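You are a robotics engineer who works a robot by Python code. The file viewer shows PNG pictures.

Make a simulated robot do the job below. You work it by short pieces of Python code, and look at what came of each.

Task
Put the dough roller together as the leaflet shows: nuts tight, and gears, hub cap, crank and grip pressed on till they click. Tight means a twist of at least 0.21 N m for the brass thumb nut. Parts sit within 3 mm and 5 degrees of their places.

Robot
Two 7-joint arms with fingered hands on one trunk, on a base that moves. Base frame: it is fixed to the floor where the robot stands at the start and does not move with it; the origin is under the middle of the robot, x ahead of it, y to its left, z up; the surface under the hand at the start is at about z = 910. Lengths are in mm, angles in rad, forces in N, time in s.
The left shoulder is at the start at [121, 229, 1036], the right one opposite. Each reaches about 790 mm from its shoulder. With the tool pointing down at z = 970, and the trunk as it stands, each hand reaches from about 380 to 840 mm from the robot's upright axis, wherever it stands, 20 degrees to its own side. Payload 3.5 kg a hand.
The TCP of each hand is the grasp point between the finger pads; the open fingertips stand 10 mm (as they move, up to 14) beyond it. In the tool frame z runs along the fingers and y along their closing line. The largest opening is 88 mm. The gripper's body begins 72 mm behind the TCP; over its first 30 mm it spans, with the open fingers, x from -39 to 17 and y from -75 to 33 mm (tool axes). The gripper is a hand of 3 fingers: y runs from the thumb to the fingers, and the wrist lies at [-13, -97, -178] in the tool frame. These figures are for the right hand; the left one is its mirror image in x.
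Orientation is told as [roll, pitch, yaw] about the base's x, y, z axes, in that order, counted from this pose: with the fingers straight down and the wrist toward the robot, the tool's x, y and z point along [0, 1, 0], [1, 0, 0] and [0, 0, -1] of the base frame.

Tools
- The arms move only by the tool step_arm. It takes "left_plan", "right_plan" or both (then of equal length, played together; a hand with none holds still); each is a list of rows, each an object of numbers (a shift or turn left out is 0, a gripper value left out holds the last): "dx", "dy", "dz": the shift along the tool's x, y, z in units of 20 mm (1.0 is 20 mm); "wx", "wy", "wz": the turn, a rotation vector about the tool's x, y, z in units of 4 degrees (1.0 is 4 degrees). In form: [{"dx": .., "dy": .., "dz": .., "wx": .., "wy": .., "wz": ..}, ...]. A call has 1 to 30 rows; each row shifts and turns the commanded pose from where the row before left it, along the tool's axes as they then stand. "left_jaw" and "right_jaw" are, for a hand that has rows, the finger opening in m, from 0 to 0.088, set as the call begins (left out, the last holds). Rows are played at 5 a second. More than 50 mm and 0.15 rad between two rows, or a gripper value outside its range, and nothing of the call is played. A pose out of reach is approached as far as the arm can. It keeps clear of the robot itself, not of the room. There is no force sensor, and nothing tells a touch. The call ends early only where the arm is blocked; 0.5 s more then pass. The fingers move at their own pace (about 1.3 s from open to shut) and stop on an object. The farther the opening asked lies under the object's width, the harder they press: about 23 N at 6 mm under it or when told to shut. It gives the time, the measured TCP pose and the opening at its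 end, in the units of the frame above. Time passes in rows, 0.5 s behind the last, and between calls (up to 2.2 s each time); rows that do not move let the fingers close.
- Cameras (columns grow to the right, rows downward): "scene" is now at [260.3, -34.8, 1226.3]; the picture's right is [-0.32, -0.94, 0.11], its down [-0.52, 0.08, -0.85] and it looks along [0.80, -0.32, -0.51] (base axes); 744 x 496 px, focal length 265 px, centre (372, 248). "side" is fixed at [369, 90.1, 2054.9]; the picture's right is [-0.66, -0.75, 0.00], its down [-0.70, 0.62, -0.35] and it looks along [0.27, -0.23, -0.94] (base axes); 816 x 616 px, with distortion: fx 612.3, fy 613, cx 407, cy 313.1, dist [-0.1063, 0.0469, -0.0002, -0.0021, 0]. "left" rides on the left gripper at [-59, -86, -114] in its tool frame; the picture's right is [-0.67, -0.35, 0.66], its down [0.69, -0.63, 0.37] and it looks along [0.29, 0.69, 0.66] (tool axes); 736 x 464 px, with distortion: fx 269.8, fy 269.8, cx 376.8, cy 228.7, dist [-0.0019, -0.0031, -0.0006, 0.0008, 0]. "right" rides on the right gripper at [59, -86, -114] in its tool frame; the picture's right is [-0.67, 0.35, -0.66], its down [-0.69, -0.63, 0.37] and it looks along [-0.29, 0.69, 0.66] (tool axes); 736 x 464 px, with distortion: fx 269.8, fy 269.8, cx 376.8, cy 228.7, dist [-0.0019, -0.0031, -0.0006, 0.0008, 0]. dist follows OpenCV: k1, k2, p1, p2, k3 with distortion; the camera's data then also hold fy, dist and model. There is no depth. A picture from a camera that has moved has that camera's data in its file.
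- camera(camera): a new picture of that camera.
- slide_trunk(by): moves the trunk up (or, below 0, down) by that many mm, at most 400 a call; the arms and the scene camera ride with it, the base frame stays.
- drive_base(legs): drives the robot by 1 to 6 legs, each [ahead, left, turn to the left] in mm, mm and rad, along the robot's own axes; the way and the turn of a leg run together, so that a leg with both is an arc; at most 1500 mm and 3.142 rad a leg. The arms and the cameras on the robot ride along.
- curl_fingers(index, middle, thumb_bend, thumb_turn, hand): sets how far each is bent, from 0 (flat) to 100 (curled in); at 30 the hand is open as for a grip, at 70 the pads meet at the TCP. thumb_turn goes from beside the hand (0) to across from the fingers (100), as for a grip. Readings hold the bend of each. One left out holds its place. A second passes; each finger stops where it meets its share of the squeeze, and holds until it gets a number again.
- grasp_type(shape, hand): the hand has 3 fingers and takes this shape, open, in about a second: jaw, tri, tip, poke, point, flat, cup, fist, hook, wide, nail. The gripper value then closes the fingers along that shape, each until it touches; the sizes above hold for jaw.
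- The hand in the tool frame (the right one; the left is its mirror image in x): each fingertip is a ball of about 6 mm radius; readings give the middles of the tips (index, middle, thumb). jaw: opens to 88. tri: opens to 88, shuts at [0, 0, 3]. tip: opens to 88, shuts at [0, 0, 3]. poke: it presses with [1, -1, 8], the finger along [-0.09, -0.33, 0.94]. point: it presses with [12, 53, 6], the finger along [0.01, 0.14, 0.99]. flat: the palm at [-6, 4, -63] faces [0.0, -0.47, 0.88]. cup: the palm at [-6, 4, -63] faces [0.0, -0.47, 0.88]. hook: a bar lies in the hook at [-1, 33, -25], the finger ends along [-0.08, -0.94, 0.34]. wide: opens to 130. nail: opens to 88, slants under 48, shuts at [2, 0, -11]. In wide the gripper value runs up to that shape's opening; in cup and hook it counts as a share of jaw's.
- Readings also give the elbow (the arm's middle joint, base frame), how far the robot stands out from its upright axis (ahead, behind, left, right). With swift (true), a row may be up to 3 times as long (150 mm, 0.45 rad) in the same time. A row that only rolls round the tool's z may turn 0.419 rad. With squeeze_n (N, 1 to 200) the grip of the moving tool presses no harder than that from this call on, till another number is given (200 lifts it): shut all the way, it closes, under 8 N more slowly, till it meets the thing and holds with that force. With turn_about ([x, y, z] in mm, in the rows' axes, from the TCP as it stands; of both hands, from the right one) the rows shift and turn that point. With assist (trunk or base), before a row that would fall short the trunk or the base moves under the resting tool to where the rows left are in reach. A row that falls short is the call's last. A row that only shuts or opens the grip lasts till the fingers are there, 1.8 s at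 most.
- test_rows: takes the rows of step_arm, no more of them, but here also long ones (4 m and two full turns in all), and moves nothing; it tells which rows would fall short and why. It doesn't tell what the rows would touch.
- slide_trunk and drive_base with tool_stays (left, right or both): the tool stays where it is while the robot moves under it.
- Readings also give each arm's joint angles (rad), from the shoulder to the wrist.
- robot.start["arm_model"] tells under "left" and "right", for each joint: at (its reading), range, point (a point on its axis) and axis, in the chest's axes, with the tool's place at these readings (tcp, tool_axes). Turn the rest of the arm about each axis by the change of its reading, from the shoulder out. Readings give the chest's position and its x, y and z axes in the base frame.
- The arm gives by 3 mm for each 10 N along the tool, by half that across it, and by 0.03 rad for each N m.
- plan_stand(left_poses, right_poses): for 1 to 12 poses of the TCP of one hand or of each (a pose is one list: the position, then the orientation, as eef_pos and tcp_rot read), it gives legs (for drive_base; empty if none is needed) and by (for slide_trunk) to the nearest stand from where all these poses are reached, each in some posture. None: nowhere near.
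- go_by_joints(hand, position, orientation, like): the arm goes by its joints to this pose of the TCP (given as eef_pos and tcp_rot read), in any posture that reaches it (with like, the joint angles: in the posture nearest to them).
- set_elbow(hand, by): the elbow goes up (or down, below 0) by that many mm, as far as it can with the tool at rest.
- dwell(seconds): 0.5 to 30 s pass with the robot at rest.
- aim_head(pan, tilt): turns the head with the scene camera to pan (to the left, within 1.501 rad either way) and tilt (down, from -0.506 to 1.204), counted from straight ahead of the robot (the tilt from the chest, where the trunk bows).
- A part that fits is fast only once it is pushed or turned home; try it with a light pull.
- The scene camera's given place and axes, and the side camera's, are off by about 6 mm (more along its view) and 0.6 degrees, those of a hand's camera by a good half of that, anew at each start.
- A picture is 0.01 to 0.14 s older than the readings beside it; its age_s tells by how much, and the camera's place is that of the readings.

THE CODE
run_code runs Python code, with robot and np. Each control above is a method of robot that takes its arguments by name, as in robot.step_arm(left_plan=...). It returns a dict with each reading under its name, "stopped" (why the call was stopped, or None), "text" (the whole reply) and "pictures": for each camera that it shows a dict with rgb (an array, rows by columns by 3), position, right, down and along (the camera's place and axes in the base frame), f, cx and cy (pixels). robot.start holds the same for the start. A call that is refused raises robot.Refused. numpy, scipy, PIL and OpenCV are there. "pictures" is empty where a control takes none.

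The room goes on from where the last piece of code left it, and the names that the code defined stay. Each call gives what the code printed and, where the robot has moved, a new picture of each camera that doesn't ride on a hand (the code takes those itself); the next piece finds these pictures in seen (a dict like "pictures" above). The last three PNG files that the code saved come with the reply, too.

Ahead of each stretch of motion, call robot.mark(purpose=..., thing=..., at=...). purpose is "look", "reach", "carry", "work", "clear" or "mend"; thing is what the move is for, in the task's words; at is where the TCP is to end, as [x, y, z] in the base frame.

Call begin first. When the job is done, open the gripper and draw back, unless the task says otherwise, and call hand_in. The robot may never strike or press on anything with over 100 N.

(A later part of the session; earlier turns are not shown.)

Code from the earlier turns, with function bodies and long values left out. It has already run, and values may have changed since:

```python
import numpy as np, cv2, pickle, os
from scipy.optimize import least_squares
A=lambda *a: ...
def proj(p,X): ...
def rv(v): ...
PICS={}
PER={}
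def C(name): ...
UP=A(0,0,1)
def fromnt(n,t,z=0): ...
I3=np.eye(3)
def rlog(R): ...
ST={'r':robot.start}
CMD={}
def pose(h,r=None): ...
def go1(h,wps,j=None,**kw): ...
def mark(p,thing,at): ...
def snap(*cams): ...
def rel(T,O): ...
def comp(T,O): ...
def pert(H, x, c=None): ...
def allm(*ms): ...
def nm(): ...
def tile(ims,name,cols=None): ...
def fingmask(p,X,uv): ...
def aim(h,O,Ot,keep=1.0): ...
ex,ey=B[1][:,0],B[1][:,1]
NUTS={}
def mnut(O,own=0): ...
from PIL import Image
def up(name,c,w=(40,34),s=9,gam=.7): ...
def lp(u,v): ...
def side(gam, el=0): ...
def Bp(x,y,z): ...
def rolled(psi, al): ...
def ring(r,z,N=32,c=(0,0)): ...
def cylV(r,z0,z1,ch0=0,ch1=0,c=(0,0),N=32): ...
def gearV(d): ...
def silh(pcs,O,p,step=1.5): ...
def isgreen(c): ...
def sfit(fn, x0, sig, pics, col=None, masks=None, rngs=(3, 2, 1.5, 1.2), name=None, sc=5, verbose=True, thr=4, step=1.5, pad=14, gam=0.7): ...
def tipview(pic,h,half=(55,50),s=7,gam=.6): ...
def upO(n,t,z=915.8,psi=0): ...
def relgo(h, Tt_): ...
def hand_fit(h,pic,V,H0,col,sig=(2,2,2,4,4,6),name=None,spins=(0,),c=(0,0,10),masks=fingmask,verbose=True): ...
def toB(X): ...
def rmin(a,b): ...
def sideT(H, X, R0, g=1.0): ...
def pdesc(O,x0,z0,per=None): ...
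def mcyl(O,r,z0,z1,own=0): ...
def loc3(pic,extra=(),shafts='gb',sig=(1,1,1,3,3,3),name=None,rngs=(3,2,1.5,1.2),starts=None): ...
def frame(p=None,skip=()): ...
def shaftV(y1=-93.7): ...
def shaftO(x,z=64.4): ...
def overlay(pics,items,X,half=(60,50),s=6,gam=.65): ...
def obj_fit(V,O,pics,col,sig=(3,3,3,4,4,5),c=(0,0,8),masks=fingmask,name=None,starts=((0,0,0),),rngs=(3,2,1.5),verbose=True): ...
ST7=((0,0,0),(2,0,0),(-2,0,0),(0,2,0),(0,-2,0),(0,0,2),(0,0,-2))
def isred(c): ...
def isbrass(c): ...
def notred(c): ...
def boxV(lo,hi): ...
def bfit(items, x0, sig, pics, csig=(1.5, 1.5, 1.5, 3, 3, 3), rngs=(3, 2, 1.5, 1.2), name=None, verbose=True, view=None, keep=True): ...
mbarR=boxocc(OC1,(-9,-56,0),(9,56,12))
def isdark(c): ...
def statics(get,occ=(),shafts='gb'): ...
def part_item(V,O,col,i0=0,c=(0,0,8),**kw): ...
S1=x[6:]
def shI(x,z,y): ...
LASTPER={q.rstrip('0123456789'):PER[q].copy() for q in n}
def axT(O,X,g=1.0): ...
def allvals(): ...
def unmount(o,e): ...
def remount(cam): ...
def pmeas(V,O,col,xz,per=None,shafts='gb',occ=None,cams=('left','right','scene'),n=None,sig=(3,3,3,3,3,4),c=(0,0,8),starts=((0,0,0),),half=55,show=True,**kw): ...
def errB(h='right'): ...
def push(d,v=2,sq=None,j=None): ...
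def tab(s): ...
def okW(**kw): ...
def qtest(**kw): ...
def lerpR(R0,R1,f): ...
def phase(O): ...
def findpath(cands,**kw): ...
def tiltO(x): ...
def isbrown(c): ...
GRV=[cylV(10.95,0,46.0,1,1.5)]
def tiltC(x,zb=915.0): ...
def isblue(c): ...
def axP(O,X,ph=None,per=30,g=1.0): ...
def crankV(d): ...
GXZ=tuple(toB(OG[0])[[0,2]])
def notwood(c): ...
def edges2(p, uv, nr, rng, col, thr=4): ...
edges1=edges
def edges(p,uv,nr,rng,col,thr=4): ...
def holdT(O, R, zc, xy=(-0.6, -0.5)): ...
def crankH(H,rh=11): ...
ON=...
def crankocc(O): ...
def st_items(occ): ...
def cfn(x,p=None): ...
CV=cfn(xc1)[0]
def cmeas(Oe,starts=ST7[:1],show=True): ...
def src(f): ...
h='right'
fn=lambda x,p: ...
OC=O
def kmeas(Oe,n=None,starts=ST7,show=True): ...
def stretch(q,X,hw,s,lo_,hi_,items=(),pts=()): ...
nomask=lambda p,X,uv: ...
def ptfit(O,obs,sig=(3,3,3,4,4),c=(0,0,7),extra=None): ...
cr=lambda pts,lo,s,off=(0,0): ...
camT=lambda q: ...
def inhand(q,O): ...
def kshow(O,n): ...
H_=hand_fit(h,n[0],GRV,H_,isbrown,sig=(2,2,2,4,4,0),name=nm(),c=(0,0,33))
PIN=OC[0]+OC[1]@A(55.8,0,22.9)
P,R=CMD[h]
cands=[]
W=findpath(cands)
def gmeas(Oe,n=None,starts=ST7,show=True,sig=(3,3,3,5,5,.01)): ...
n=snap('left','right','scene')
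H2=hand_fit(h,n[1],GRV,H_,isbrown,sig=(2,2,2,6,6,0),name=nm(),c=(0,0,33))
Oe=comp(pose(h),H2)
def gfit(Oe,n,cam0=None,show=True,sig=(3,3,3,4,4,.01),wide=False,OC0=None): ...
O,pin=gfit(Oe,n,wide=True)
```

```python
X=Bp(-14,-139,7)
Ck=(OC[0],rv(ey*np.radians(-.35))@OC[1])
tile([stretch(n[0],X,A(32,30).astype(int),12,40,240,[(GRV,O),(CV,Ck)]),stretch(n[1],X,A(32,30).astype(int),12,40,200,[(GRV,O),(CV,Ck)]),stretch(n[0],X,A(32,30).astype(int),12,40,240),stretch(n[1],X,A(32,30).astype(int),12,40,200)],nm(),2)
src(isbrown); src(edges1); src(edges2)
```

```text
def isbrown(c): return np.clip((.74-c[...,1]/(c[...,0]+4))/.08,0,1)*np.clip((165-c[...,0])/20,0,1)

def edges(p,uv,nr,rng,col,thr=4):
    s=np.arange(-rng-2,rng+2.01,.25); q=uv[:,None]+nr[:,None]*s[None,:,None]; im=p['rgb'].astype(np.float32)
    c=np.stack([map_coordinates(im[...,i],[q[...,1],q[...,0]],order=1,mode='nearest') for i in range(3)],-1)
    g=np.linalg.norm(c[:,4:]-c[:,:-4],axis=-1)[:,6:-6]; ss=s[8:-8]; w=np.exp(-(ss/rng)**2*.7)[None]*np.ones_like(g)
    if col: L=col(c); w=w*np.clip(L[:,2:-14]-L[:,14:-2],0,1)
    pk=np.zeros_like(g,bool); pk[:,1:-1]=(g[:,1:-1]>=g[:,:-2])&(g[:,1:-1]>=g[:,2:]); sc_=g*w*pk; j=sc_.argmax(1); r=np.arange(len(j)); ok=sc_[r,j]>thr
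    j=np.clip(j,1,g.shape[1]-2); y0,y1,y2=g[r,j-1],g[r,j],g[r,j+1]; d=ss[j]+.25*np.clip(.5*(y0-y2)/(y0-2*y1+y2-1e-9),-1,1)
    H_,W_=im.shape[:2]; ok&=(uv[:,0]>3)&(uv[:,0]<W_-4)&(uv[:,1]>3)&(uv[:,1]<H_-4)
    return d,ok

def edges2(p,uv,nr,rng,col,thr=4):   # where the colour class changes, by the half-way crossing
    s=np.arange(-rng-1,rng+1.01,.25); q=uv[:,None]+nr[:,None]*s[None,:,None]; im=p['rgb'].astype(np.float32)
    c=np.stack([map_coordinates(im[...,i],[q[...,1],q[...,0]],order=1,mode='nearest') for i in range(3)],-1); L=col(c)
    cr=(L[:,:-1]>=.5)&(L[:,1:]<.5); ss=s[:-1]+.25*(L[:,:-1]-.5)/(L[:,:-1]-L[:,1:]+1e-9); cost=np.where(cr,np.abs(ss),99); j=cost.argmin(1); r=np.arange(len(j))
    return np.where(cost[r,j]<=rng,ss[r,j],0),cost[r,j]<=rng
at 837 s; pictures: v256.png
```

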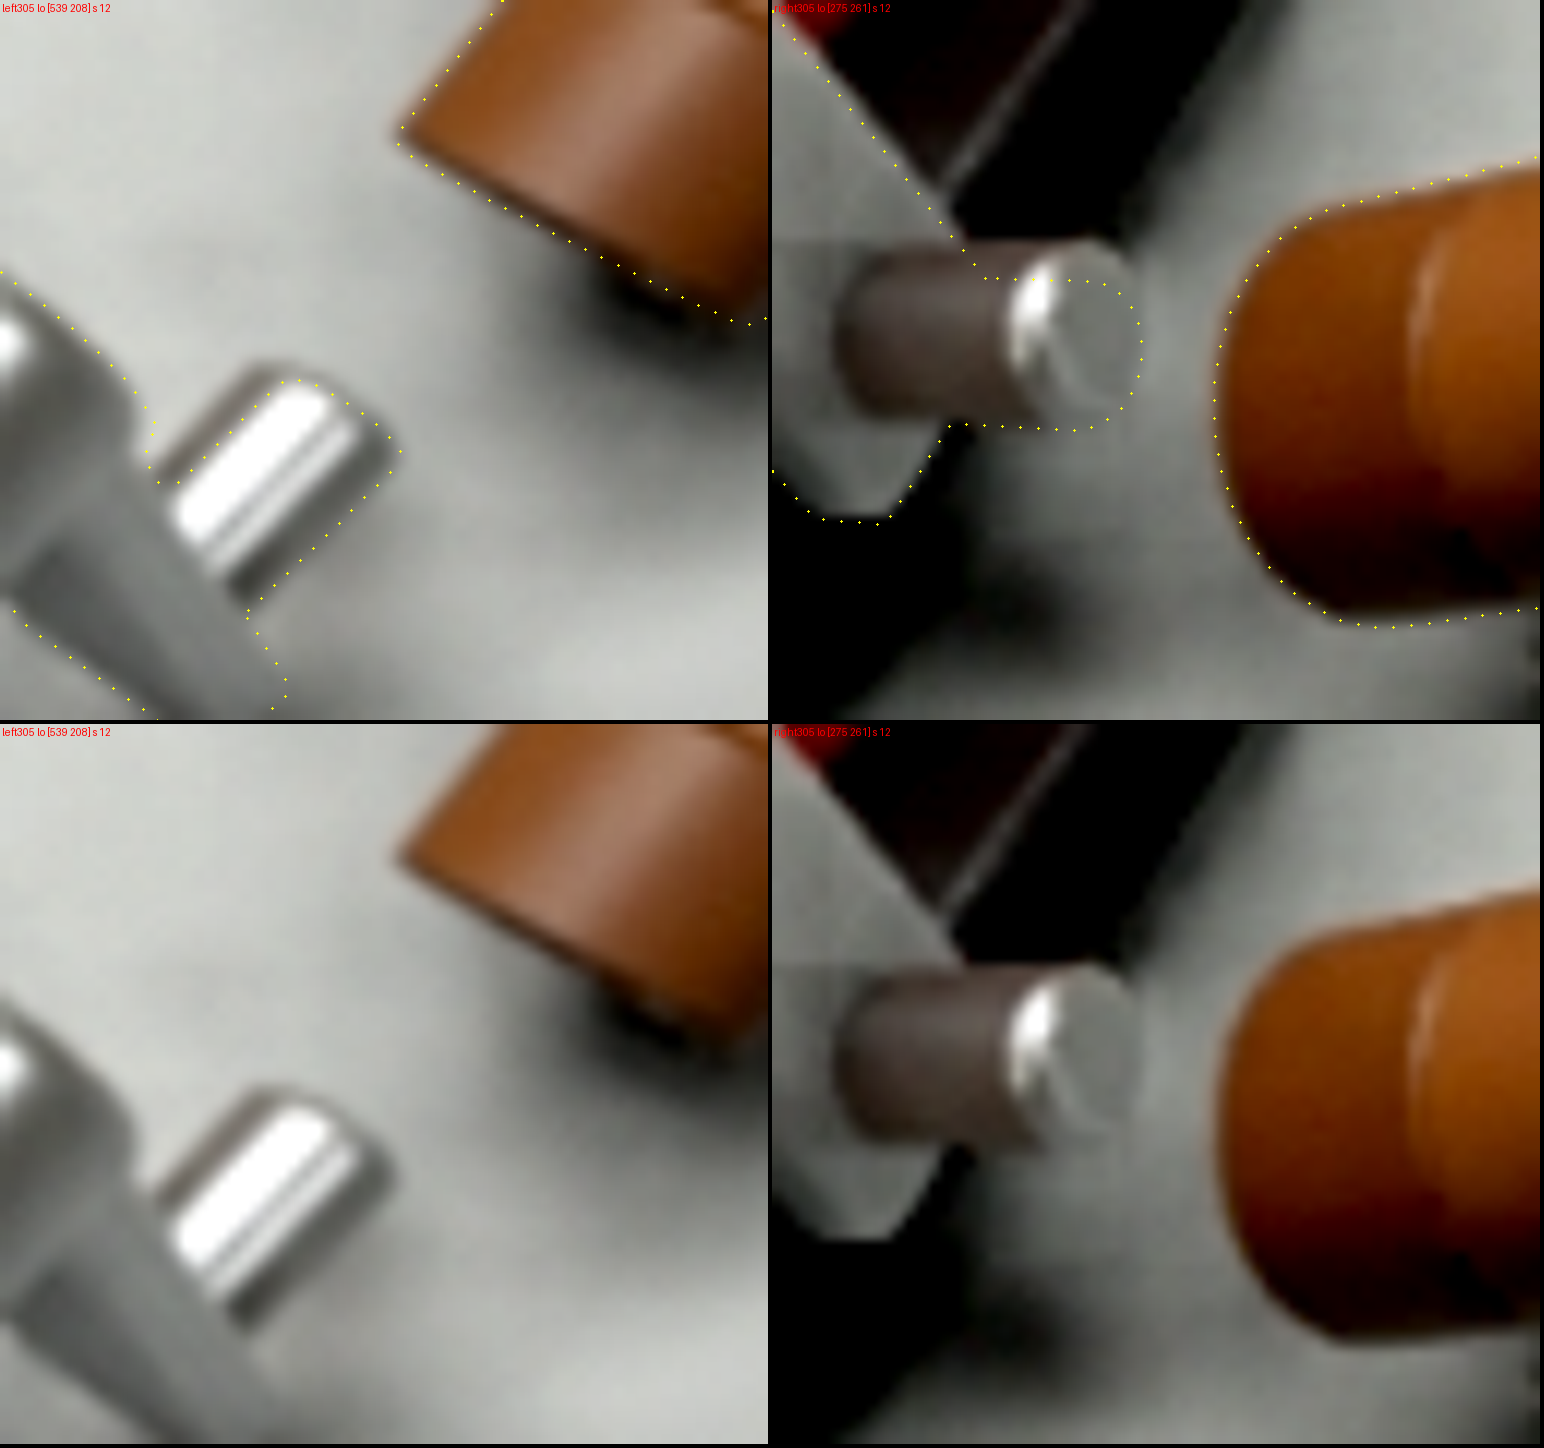

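```python
RY=np.c_[ex,np.cross(-ey,ex),-ey]
obs=[(n[0],cr([(160,470),(205,412),(250,368),(290,358),(340,385),(385,425),(392,470),(330,535),(262,600)],(539,208),12)),
     (n[1],cr([(900,243),(1000,239),(1080,237),(1120,258),(1140,320),(1135,385),(900,419),(1020,428),(833,330)],(275,261),12,(772,0)))]
def res(x):
    r=[]
    for q,pts in obs:
        I,F,uv,nr=silh([cylV(x[3],0,x[4],0,1.0)],(Bp(x[0],x[1],x[2]),RY),C(q),.3)
        for u in pts: k=np.argmin(((uv-u)**2).sum(1)); r.append((u-uv[k])@nr[k]/.3)
    return np.r_[r,(x[1]+119.9)/.6]
so=least_squares(res,[-13,-119.9,8.4,5,14.8],diff_step=1e-3); print(so.x.round(2),(so.fun*.3).round(1),np.sqrt(np.diag(np.linalg.inv(so.jac.T@so.jac))).round(2))
PX=so.x.copy()
def isgrip(c): return np.clip((c[...,0]-c[...,2]-8)/(0.25*c[...,0]+4),0,1)
xg=sfit(lambda x,p:([cylV(x[6],0,46,.5,1.2)],comp(O,pert((np.zeros(3),I3),x[:6],A(0,0,10)))),[0]*6+[10.95],(2,2,2,3,3,0,.3),n,isgrip,allm(fingmask,*[m['occ'] for m in ON]),rngs=(2,1.5,1.2),name=nm())
O2=comp(O,pert((np.zeros(3),I3),xg[:6],A(0,0,10))); print(pdesc(O2,PX[0],PX[2]))
```

```text
[ -13.56 -120.43    9.77    4.9    14.41] [-0.5  0.2 -0.   0.3  0.2 -0.3 -0.1 -0.  -0.3 -0.1  0.2  0.3 -0.1 -0.5  0.3 -0.   0.5 -0.1 -0.3] [0.1  0.27 0.16 0.06 0.26]
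fit [ 0.23 -0.25 -0.01  1.71 -0.47  0.   10.93] sd [0.08 0.08 0.06 0.31 0.42 0.   0.05] left305 86/101 0.28 right305 76/86 0.28 scene305 37/37 0.26 score 169
off x -1.10 z -4.81  y -151.6  lean x -0.2 z 11.3  phase -14.3
at 837 s; pictures: v257.png
```

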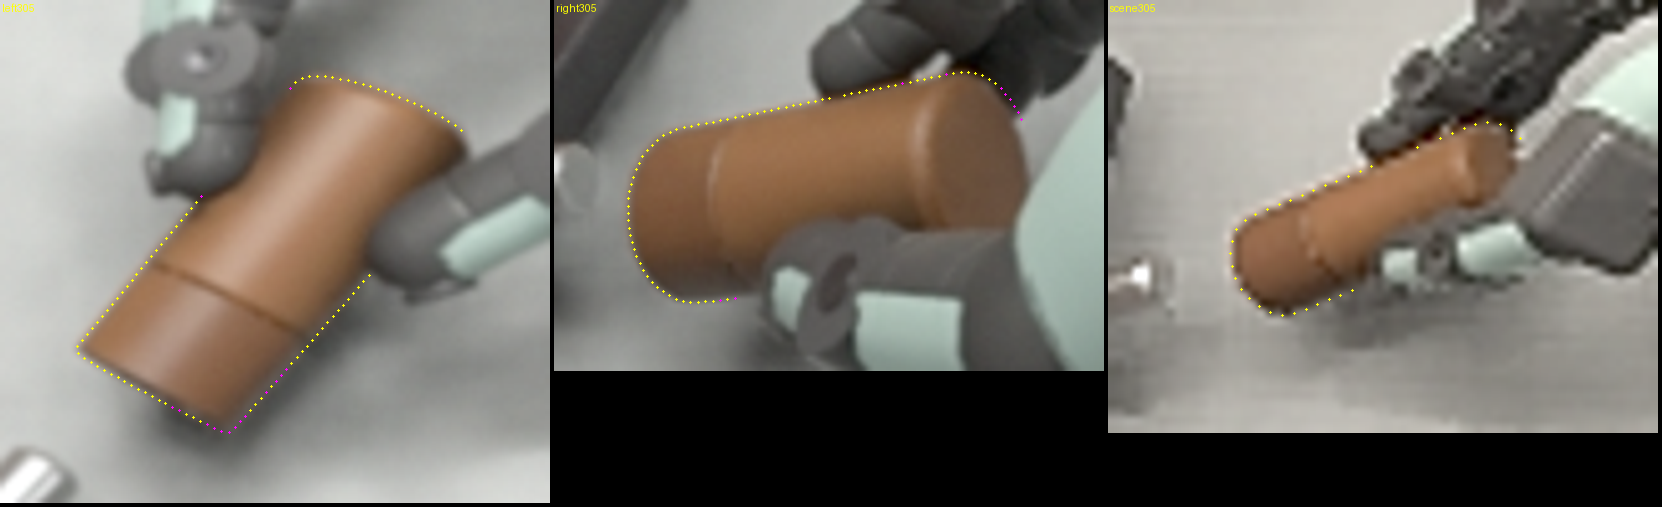

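```python
print([(v.shape,v.mean(0).round(1)) for v in CV])
k=[i for i,v in enumerate(CV) if abs(v[:,0].mean()-55.8)<.5][0]
pl=rel(Ck,(Bp(PX[0],PX[1]-7,PX[2]),RY))[0]; print(pl)
CV[k]=cylV(4.9,22.9,37.8,0,1.0,c=(pl[0],pl[1])); OC=Ck; PINL=A(pl[0],pl[1],36)
def gfit(Oe,n=None,show=True,sig=(3,3,3,4,4,.01),wide=False):
    if n is None:
        n=snap('left','right','scene')
        for q in n: k_=q.rstrip('0123456789'); PER[q]=LASTPER.get(k_,np.zeros(6)).copy()*(1 if k_!='right' else .7)
    occ=[mcyl(Oe,11,0,46)]
    others=[m for m in ON if m is not ON[2]]
    crk=lambda x:(CV,(OC[0],rv(ey*np.radians(x[6]))@OC[1]))
    st_=lambda:statics(lambda x:S1,occ+[m['occ'] for m in ON],'')+[dict(m,mask=allm(*occ,*[o['occ'] for o in ON if o is not m],mbarR,mnut(NUTS['FR']))) for m in others]+[dict(fn=crk,thr=5,w=1.3,step=1.,mask=allm(*occ,*[o['occ'] for o in others],mbarR,mnut(NUTS['FR'])))]
    x=bfit(st_(),np.zeros(7),[0]*6+[1.5],n,rngs=(5,3,2),verbose=False); a=x[6]
    best=None
    for d in ST7:
        y=sfit(lambda x,p:(GRV,comp(Oe,pert((np.zeros(3),I3),x,A(0,0,25)))),np.r_[d,0,0,0],sig,n,isgrip,allm(fingmask,*[m['occ'] for m in ON]),rngs=(4,2.5,1.5),verbose=False)
        if best is None or sfit.score>best[0]: best=(sfit.score,y)
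    its=st_()+[part_item(GRV,Oe,isgrip,c=(0,0,25),mask=allm(*[m['occ'] for m in ON]))]
    x=bfit(its,np.r_[best[1],a],list(sig)+[1.5],n,rngs=(1.5,1.2),name=nm() if show else None,view=(Oe[0]-ey*8,45),verbose=False)
    O=its[-1]['fn'](x)[1]; Ck=crk(x)[1]; pin=toB(Ck[0]+Ck[1]@PINL)
    for q in n: LASTPER[q.rstrip('0123456789')]=PER[q].copy()
    Hc=inhand(n[1],O); print('pin',pin.round(2),'crank phase %.1f'%phase(Ck),'|',pdesc(O,pin[0],pin[2]),'| in hand',Hc[0].round(1),np.degrees(-Hc[1][:2,2]).round(1))
    return O,pin,n
def lowest(T):
    pts=A(-39,25,-72),A(-39,-30,-102),A(-13,-97,-178),A(-7.2,12.7,2.7),A(-11,17,12)
    return [round((T[0]+T[1]@p)[2]-911.7-r,1) for p,r in zip(pts,(0,0,45,6,0))]
O=O2; H_=rel(pose(h),O)
Ot=(Bp(PX[0],-138,PX[2]),rv(.45*rlog(rmin(O[1][:,2],-ey)))@O[1])
T1=aim(h,O,Ot,1.0); print(lowest(T1),np.degrees(np.arcsin(T1[1][2,2])),qtest(R=[T1]))
go1(h,[T1],v=7,hold=1); print(errB(),ST['r']['right_fingertips'])
O,pin,n=gfit(comp(pose(h),H_))
```

```text
[((192, 3), array([-0. ,  0. , 11.3])), ((16, 3), array([35.3,  0. , 19.4])), ((80, 3), array([55.8,  0. , 33.4]))]
[54.4   0.34 30.44]
[np.float64(16.5), np.float64(26.6), np.float64(31.4), np.float64(16.5), np.float64(15.8)] -18.896595486578384 (True, 'every row is in reach\nright fingertips at the last pose, as now bent (base frame): [[722.0, 15.0, 948.0], [723.0, 8.0, 934.0], [697.0, 20.0, 941.0]]')
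r t838 nt [656.6 271.2 941.3] psi -0.3 z [ 0.    0.95 -0.32] err [ 0.5 -3.4 -0.6] rot [ 0.17 -0.23  0.06] w 13.2 q [ 1.1  0.1 -1.2  1.5  0.2 -0.7  2.5] el [ 472. -178.  983.]
[ 0.3 -3.4 -0.6] [[7.6, 9.8, 4.0], [-7.2, 12.7, 2.7], [0.2, -14.8, 1.3]]
['left306', 'right306', 'scene306']
pin [ -13.68 -132.99    9.75] crank phase -88.7 | off x -1.29 z -0.15  y -138.0  lean x -0.1 z 6.3  phase -14.4 | in hand [ 4.7 -3.8 36.7] [12.1 -3.2]
at 838 s; pictures: scene, side, v258.png
```

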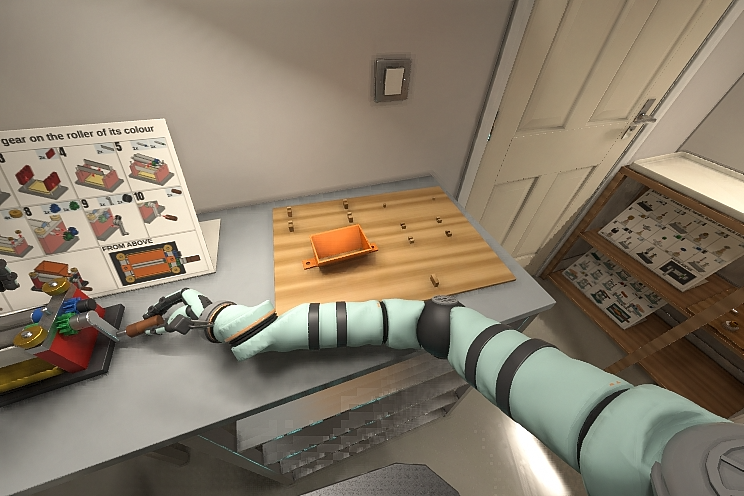

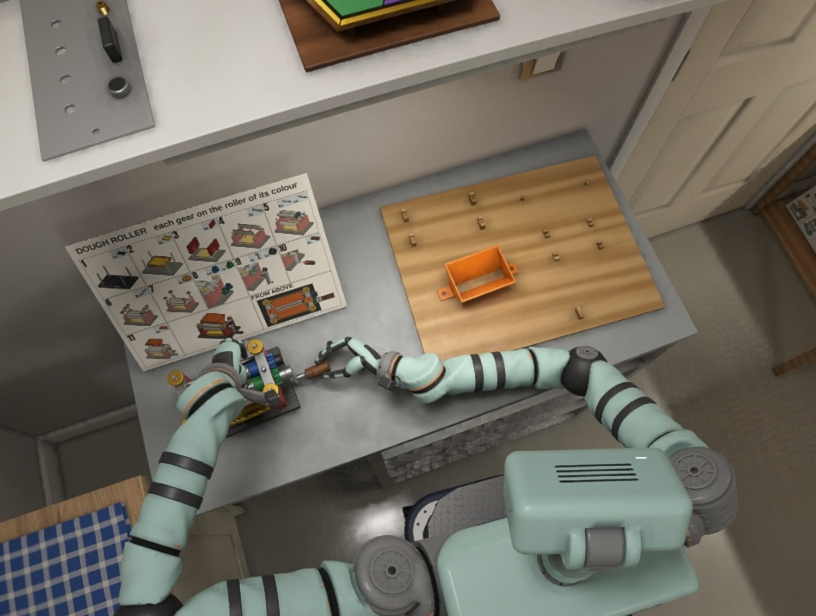

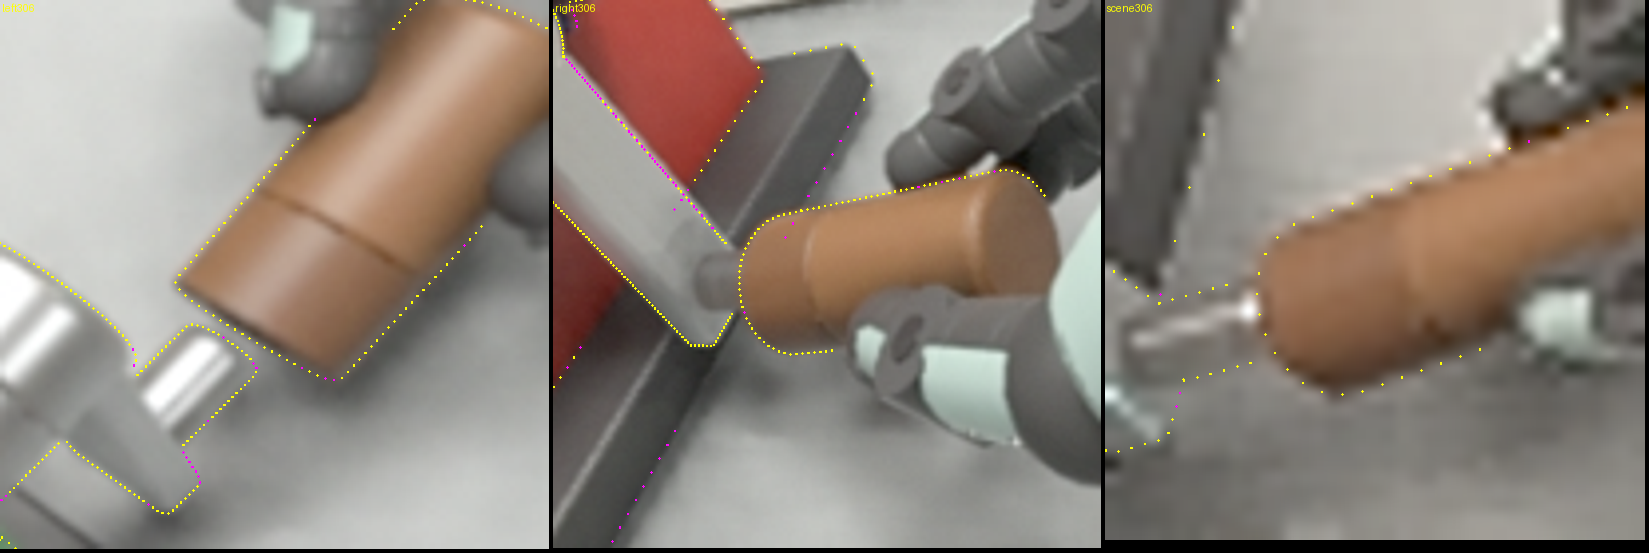

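```python
H_=rel(pose(h),O); P,R=CMD[h]
mark('work','grip',pose(h)[0]+ey*17.5-UP*4)
go1(h,[(P+ex*1.15+ey*1.8+UP*.2,R),(P+ex*1.15+ey*7.5-UP*.1,R)],v=2.5,hold=1); print(errB(),ST['r']['right_fingertips'])
O,pin,n=gfit(comp(pose(h),H_))
```

```text
r t840 nt [658.2 278.1 941.7] psi -0.3 z [ 0.    0.95 -0.32] err [ 1.3 -4.  -0.1] rot [ 0.17 -0.23  0.06] w 13.2 q [ 1.1  0.1 -1.2  1.4  0.2 -0.6  2.5] el [ 470. -169.  986.]
[ 1.1 -4.1 -0.1] [[7.6, 9.8, 4.0], [-7.2, 12.7, 2.7], [-1.1, -14.8, 2.1]]
['left307', 'right307', 'scene307']
pin [ -13.64 -132.99    9.75] crank phase -88.7 | off x 0.59 z -0.56  y -130.2  lean x 0.4 z 6.1  phase -14.4 | in hand [ 4.2 -1.8 37.6] [12.3 -3.7]
at 840 s; pictures: scene, side, v259.png
```

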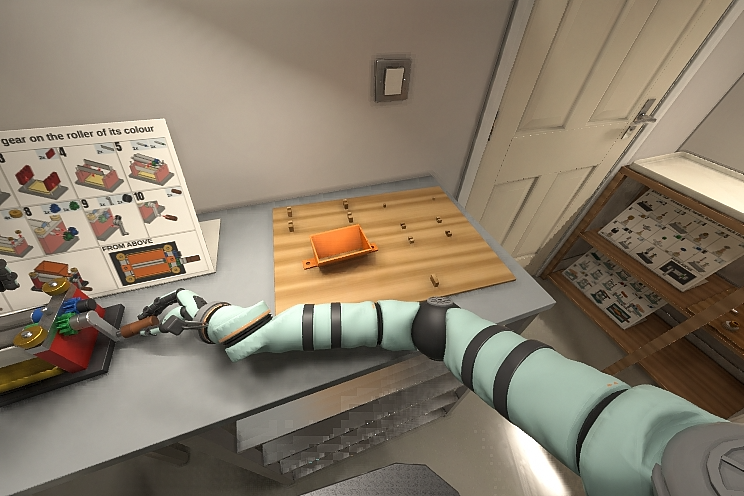

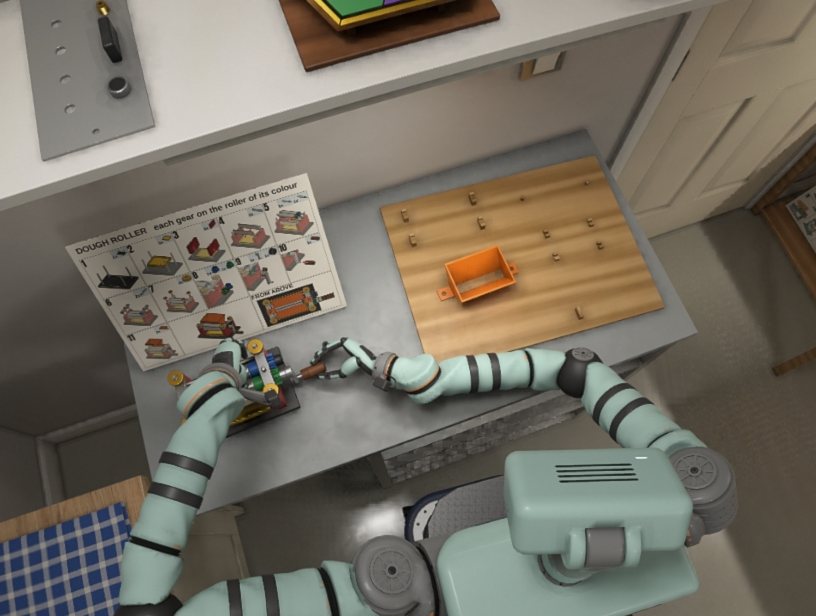

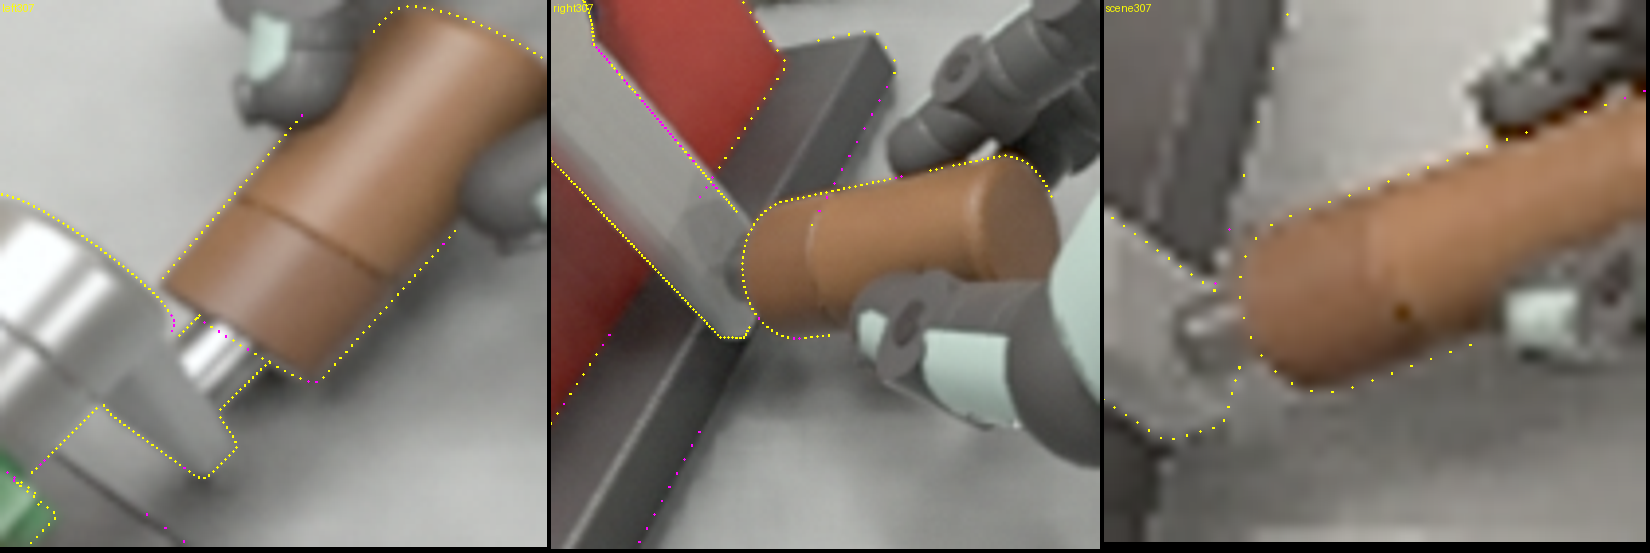

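```python
P,R=CMD[h]
go1(h,[(P-ex*.6+ey*2.5-UP*3.0,R),(P-ex*.7+ey*9-UP*3.4,R)],v=2.5,hold=1); print(errB(),ST['r']['right_fingertips'],lowest(pose(h)))
Oe=(Bp(pin[0],-121.3,pin[2]),axP(O,O[0],g=.85)[1])
O,pin,n=gfit(Oe)
```

```text
r t842 nt [656.8 287.2 939. ] psi -0.3 z [ 0.    0.95 -0.32] err [ 1.  -3.9  0.6] rot [ 0.17 -0.23  0.06] w 13.2 q [ 1.1  0.1 -1.2  1.4  0.2 -0.6  2.5] el [ 472. -160.  987.]
[ 0.8 -3.9  0.6] [[7.6, 9.8, 4.0], [-7.2, 12.7, 2.7], [-1.1, -14.8, 2.1]] [np.float64(13.4), np.float64(23.2), np.float64(27.5), np.float64(13.6), np.float64(13.0)]
['left308', 'right308', 'scene308']
pin [ -13.85 -132.99    9.75] crank phase -88.9 | off x 0.21 z -0.92  y -121.7  lean x -0.3 z 2.7  phase -14.5 | in hand [ 6.7 -3.6 35.7] [15.6 -3. ]
at 842 s; pictures: scene, side, v260.png
```

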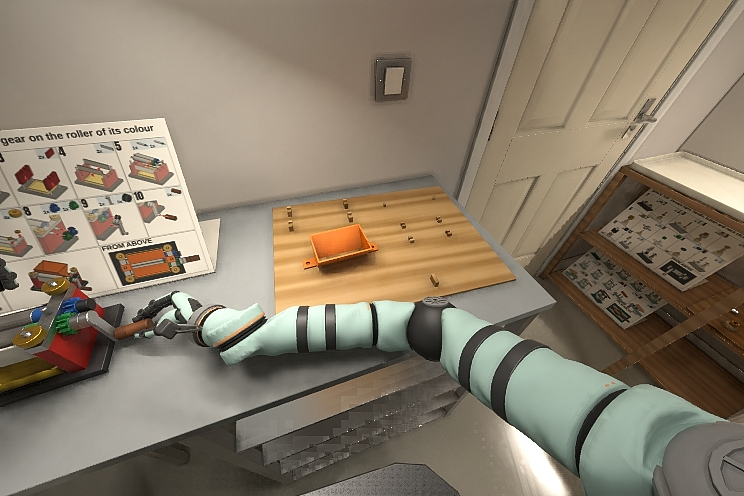

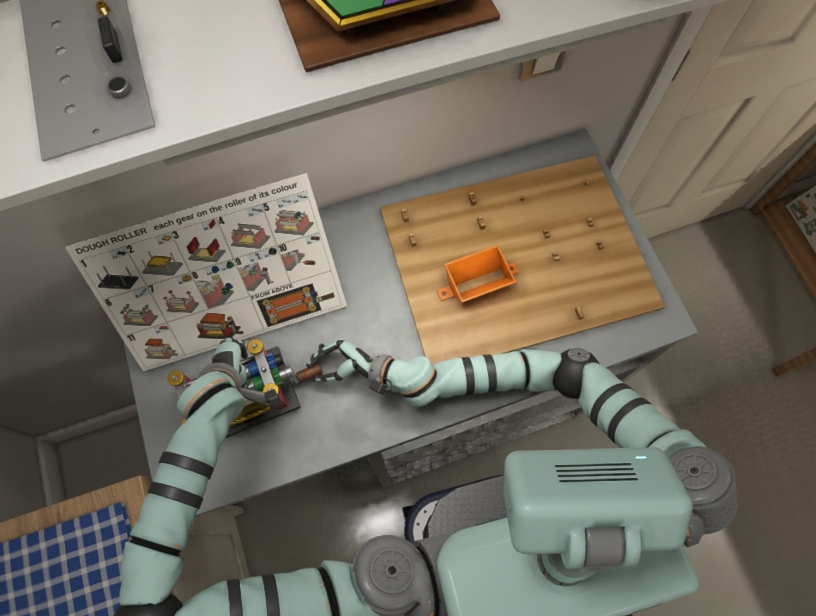

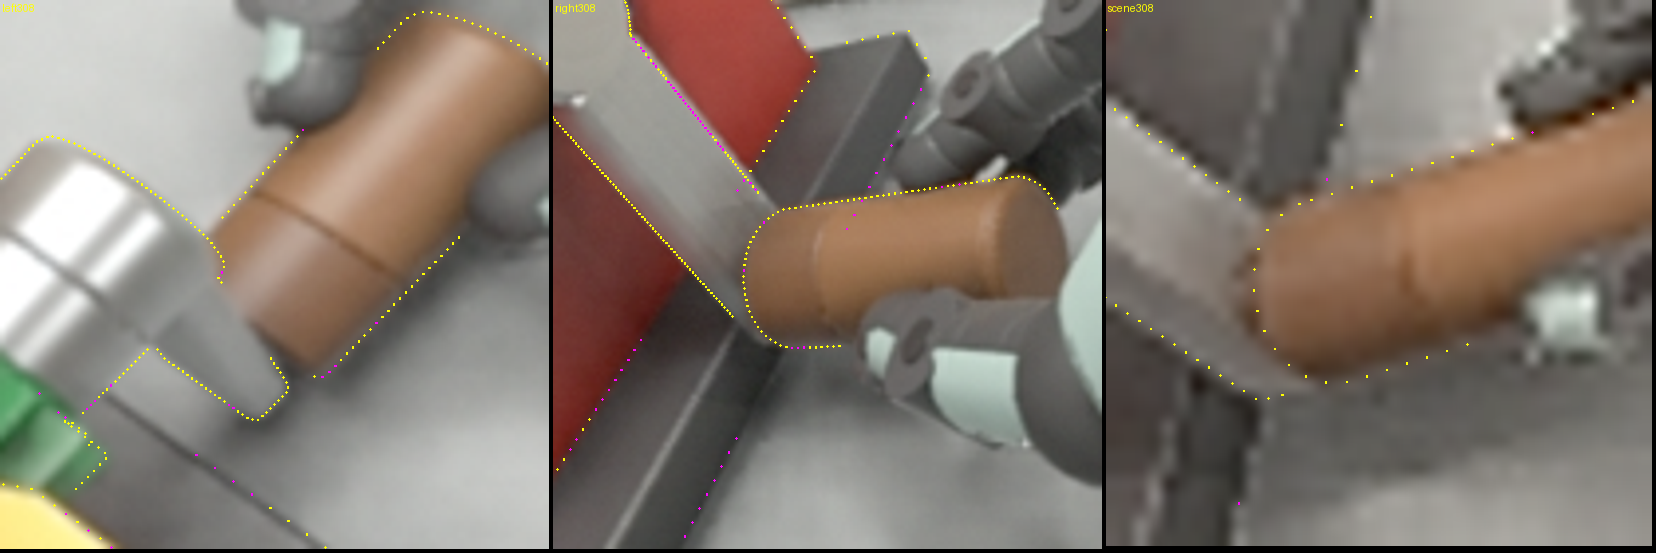

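```python
P,R=CMD[h]
go1(h,[(P+ey*2-UP*1.2,R),(P+ey*10-UP*1.2,R)],v=4,sq=18,hold=1); print(errB(),ST['r']['right_fingertips'],lowest(pose(h)))
Oe=(Bp(pin[0],-120.3,pin[2]),axP(O,O[0],g=.85)[1])
O,pin,n=gfit(Oe)
```

```text
r t843 nt [657.7 291.  937.5] psi -0.5 z [ 0.01  0.95 -0.32] err [  2.4 -10.1   0.3] rot [ 0.23 -0.18 -0.17] w 12.4 q [ 1.1  0.  -1.2  1.4  0.2 -0.6  2.5] el [ 469. -152.  984.]
[  1.9 -10.2   0.3] [[7.8, 8.8, 3.5], [-8.3, 13.2, 2.4], [-0.5, -13.8, 1.2]] [np.float64(11.8), np.float64(21.6), np.float64(25.9), np.float64(12.1), np.float64(11.5)]
['left309', 'right309', 'scene309']
pin [ -12.85 -132.99    9.77] crank phase -87.9 | off x 1.09 z -0.57  y -119.2  lean x -1.7 z 0.4  phase -14.5 | in hand [ 8.  -2.6 34. ] [17.9 -1.7]
at 843 s; pictures: scene, side, v261.png
```

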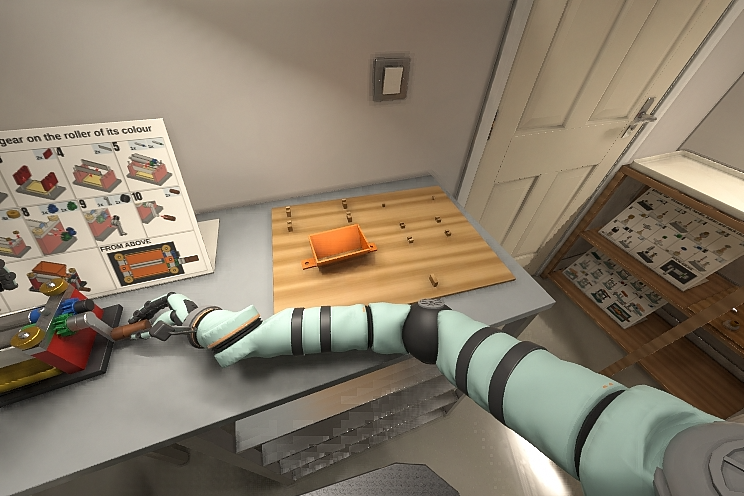

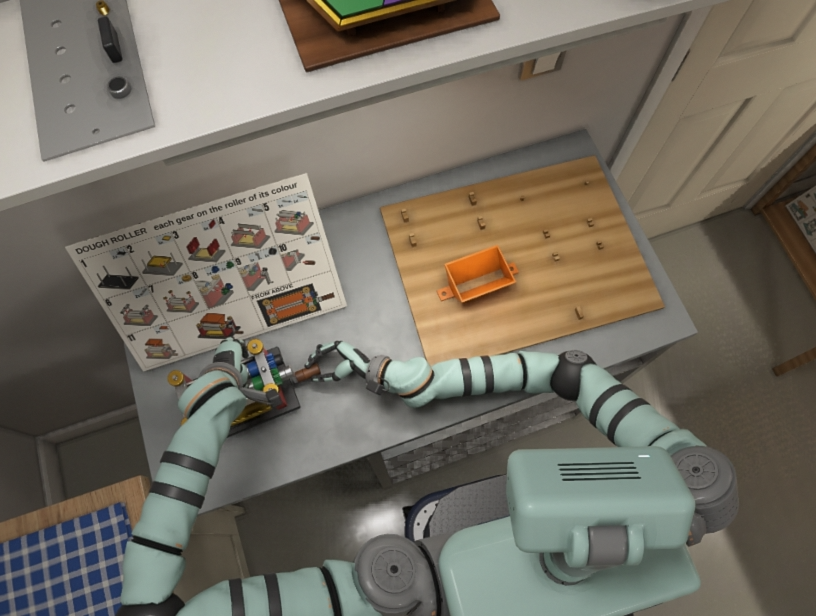

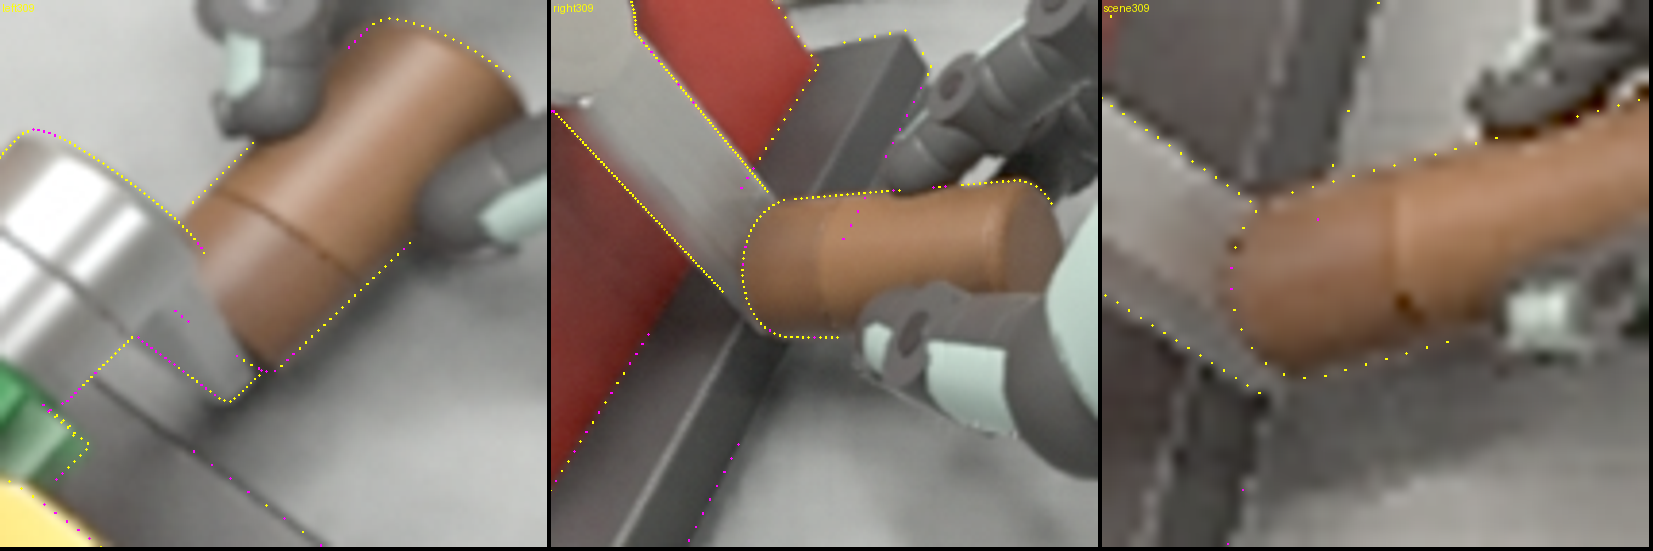

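```python
push(1.2,v=4,sq=18)
push(-12.5,v=9,sq=18)
O,pin,n=gfit((Bp(pin[0],-120.3,pin[2]),O[1]))
```

```text
push 1.2 cmd y -142.6 tcp y -153.5 err [  2.2 -11.    0.3] [[7.8, 8.8, 3.5], [-8.3, 13.2, 2.4], [-2.7, -14.2, 1.9]] 12.5
push -12.5 cmd y -155.1 tcp y -156.2 err [-0.6 -1.1  0.5] [[7.8, 8.8, 3.5], [-8.3, 13.2, 2.4], [0.0, -13.9, 1.9]] 12.4
['left310', 'right310', 'scene310']
pin [ -14.65 -132.99    9.75] crank phase -89.8 | off x 0.27 z -0.46  y -120.4  lean x -0.3 z -0.2  phase -14.5 | in hand [ 8.7 -1.5 35.4] [18.2 -3.1]
at 845 s; pictures: scene, side, v262.png
```

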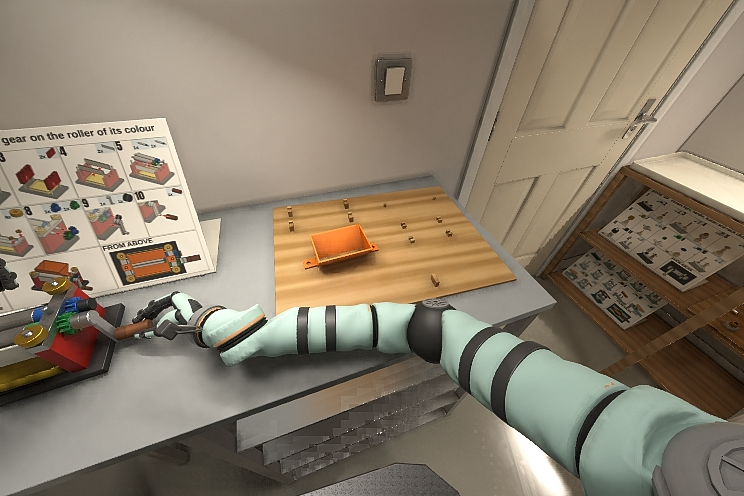

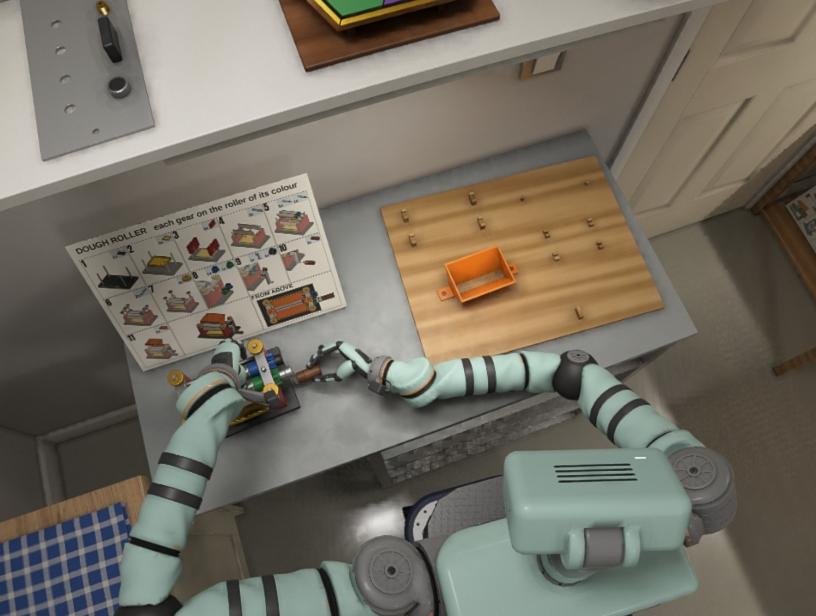

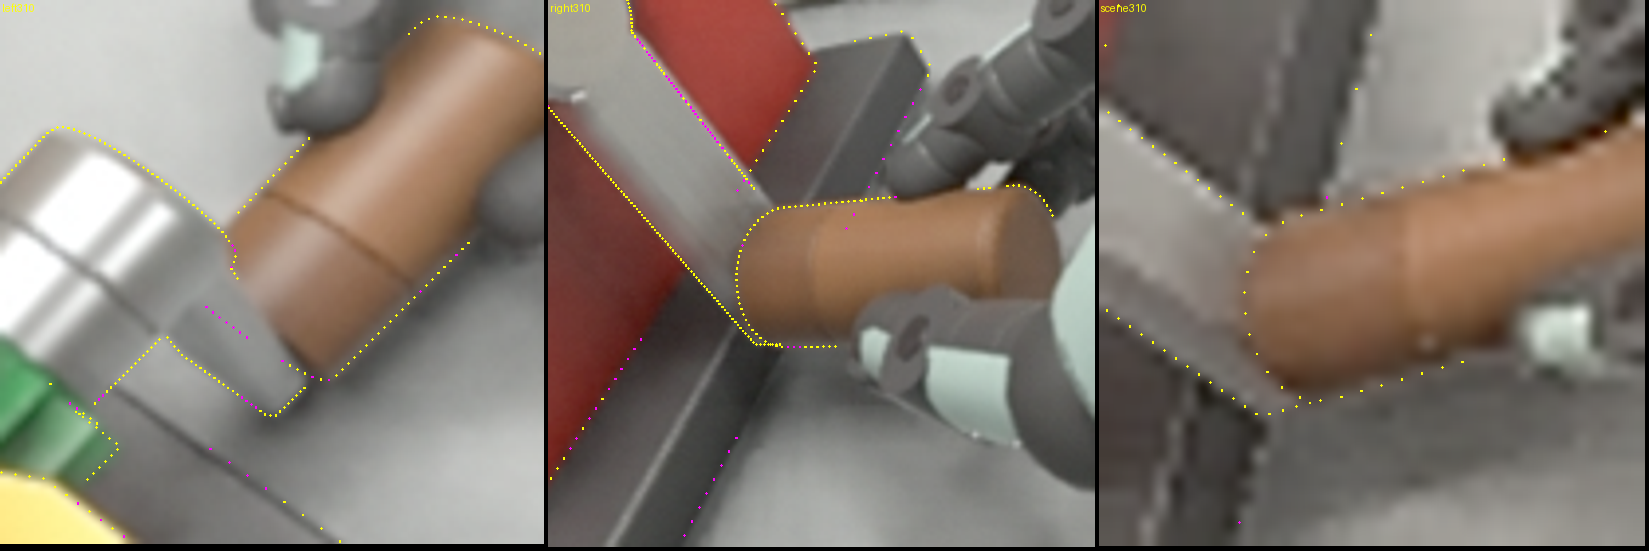

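```python
OG_=O
n2=snap('side')
Xh=fromnt(726.5,-75,938)
ims=[]
for q,hw,s in (('scene310',(48,34),8),(n2[0],(48,38),8)):
    uv=proj(C(q),np.array([Xh]))[0]; ims.append(Image.fromarray(up(q,uv,hw,s,.9)))
ims.append(Image.fromarray(C('right284')['rgb'])); ims.append(Image.fromarray(C('left310')['rgb']))
tile(ims,nm(),2)
print([k for k in PICS if k.startswith(('left','right'))][:400:6])
```

```text
['side311']
['right0', 'left4', 'left7', 'right10', 'left13', 'left16', 'left19', 'left22', 'left25', 'left28', 'left31', 'right34', 'right37', 'left41', 'left44', 'right47', 'right50', 'left54', 'left57', 'left60', 'left63', 'right66', 'right69', 'right73', 'right77', 'right80', 'right83', 'right86', 'right89', 'right92', 'left96', 'left100', 'left104', 'left108', 'left112', 'left116', 'left120', 'left123', 'left127', 'left131', 'left135', 'left139', 'right143', 'right148', 'right153', 'right158', 'right161', 'left165', 'left169', 'left173', 'left177', 'left182', 'left187', 'right192', 'left196', 'left200', 'left204', 'left208', 'right212', 'right217', 'right221', 'left227', 'left232', 'left236', 'left240', 'left243', 'left246']
at 845 s; pictures: v263.png
```

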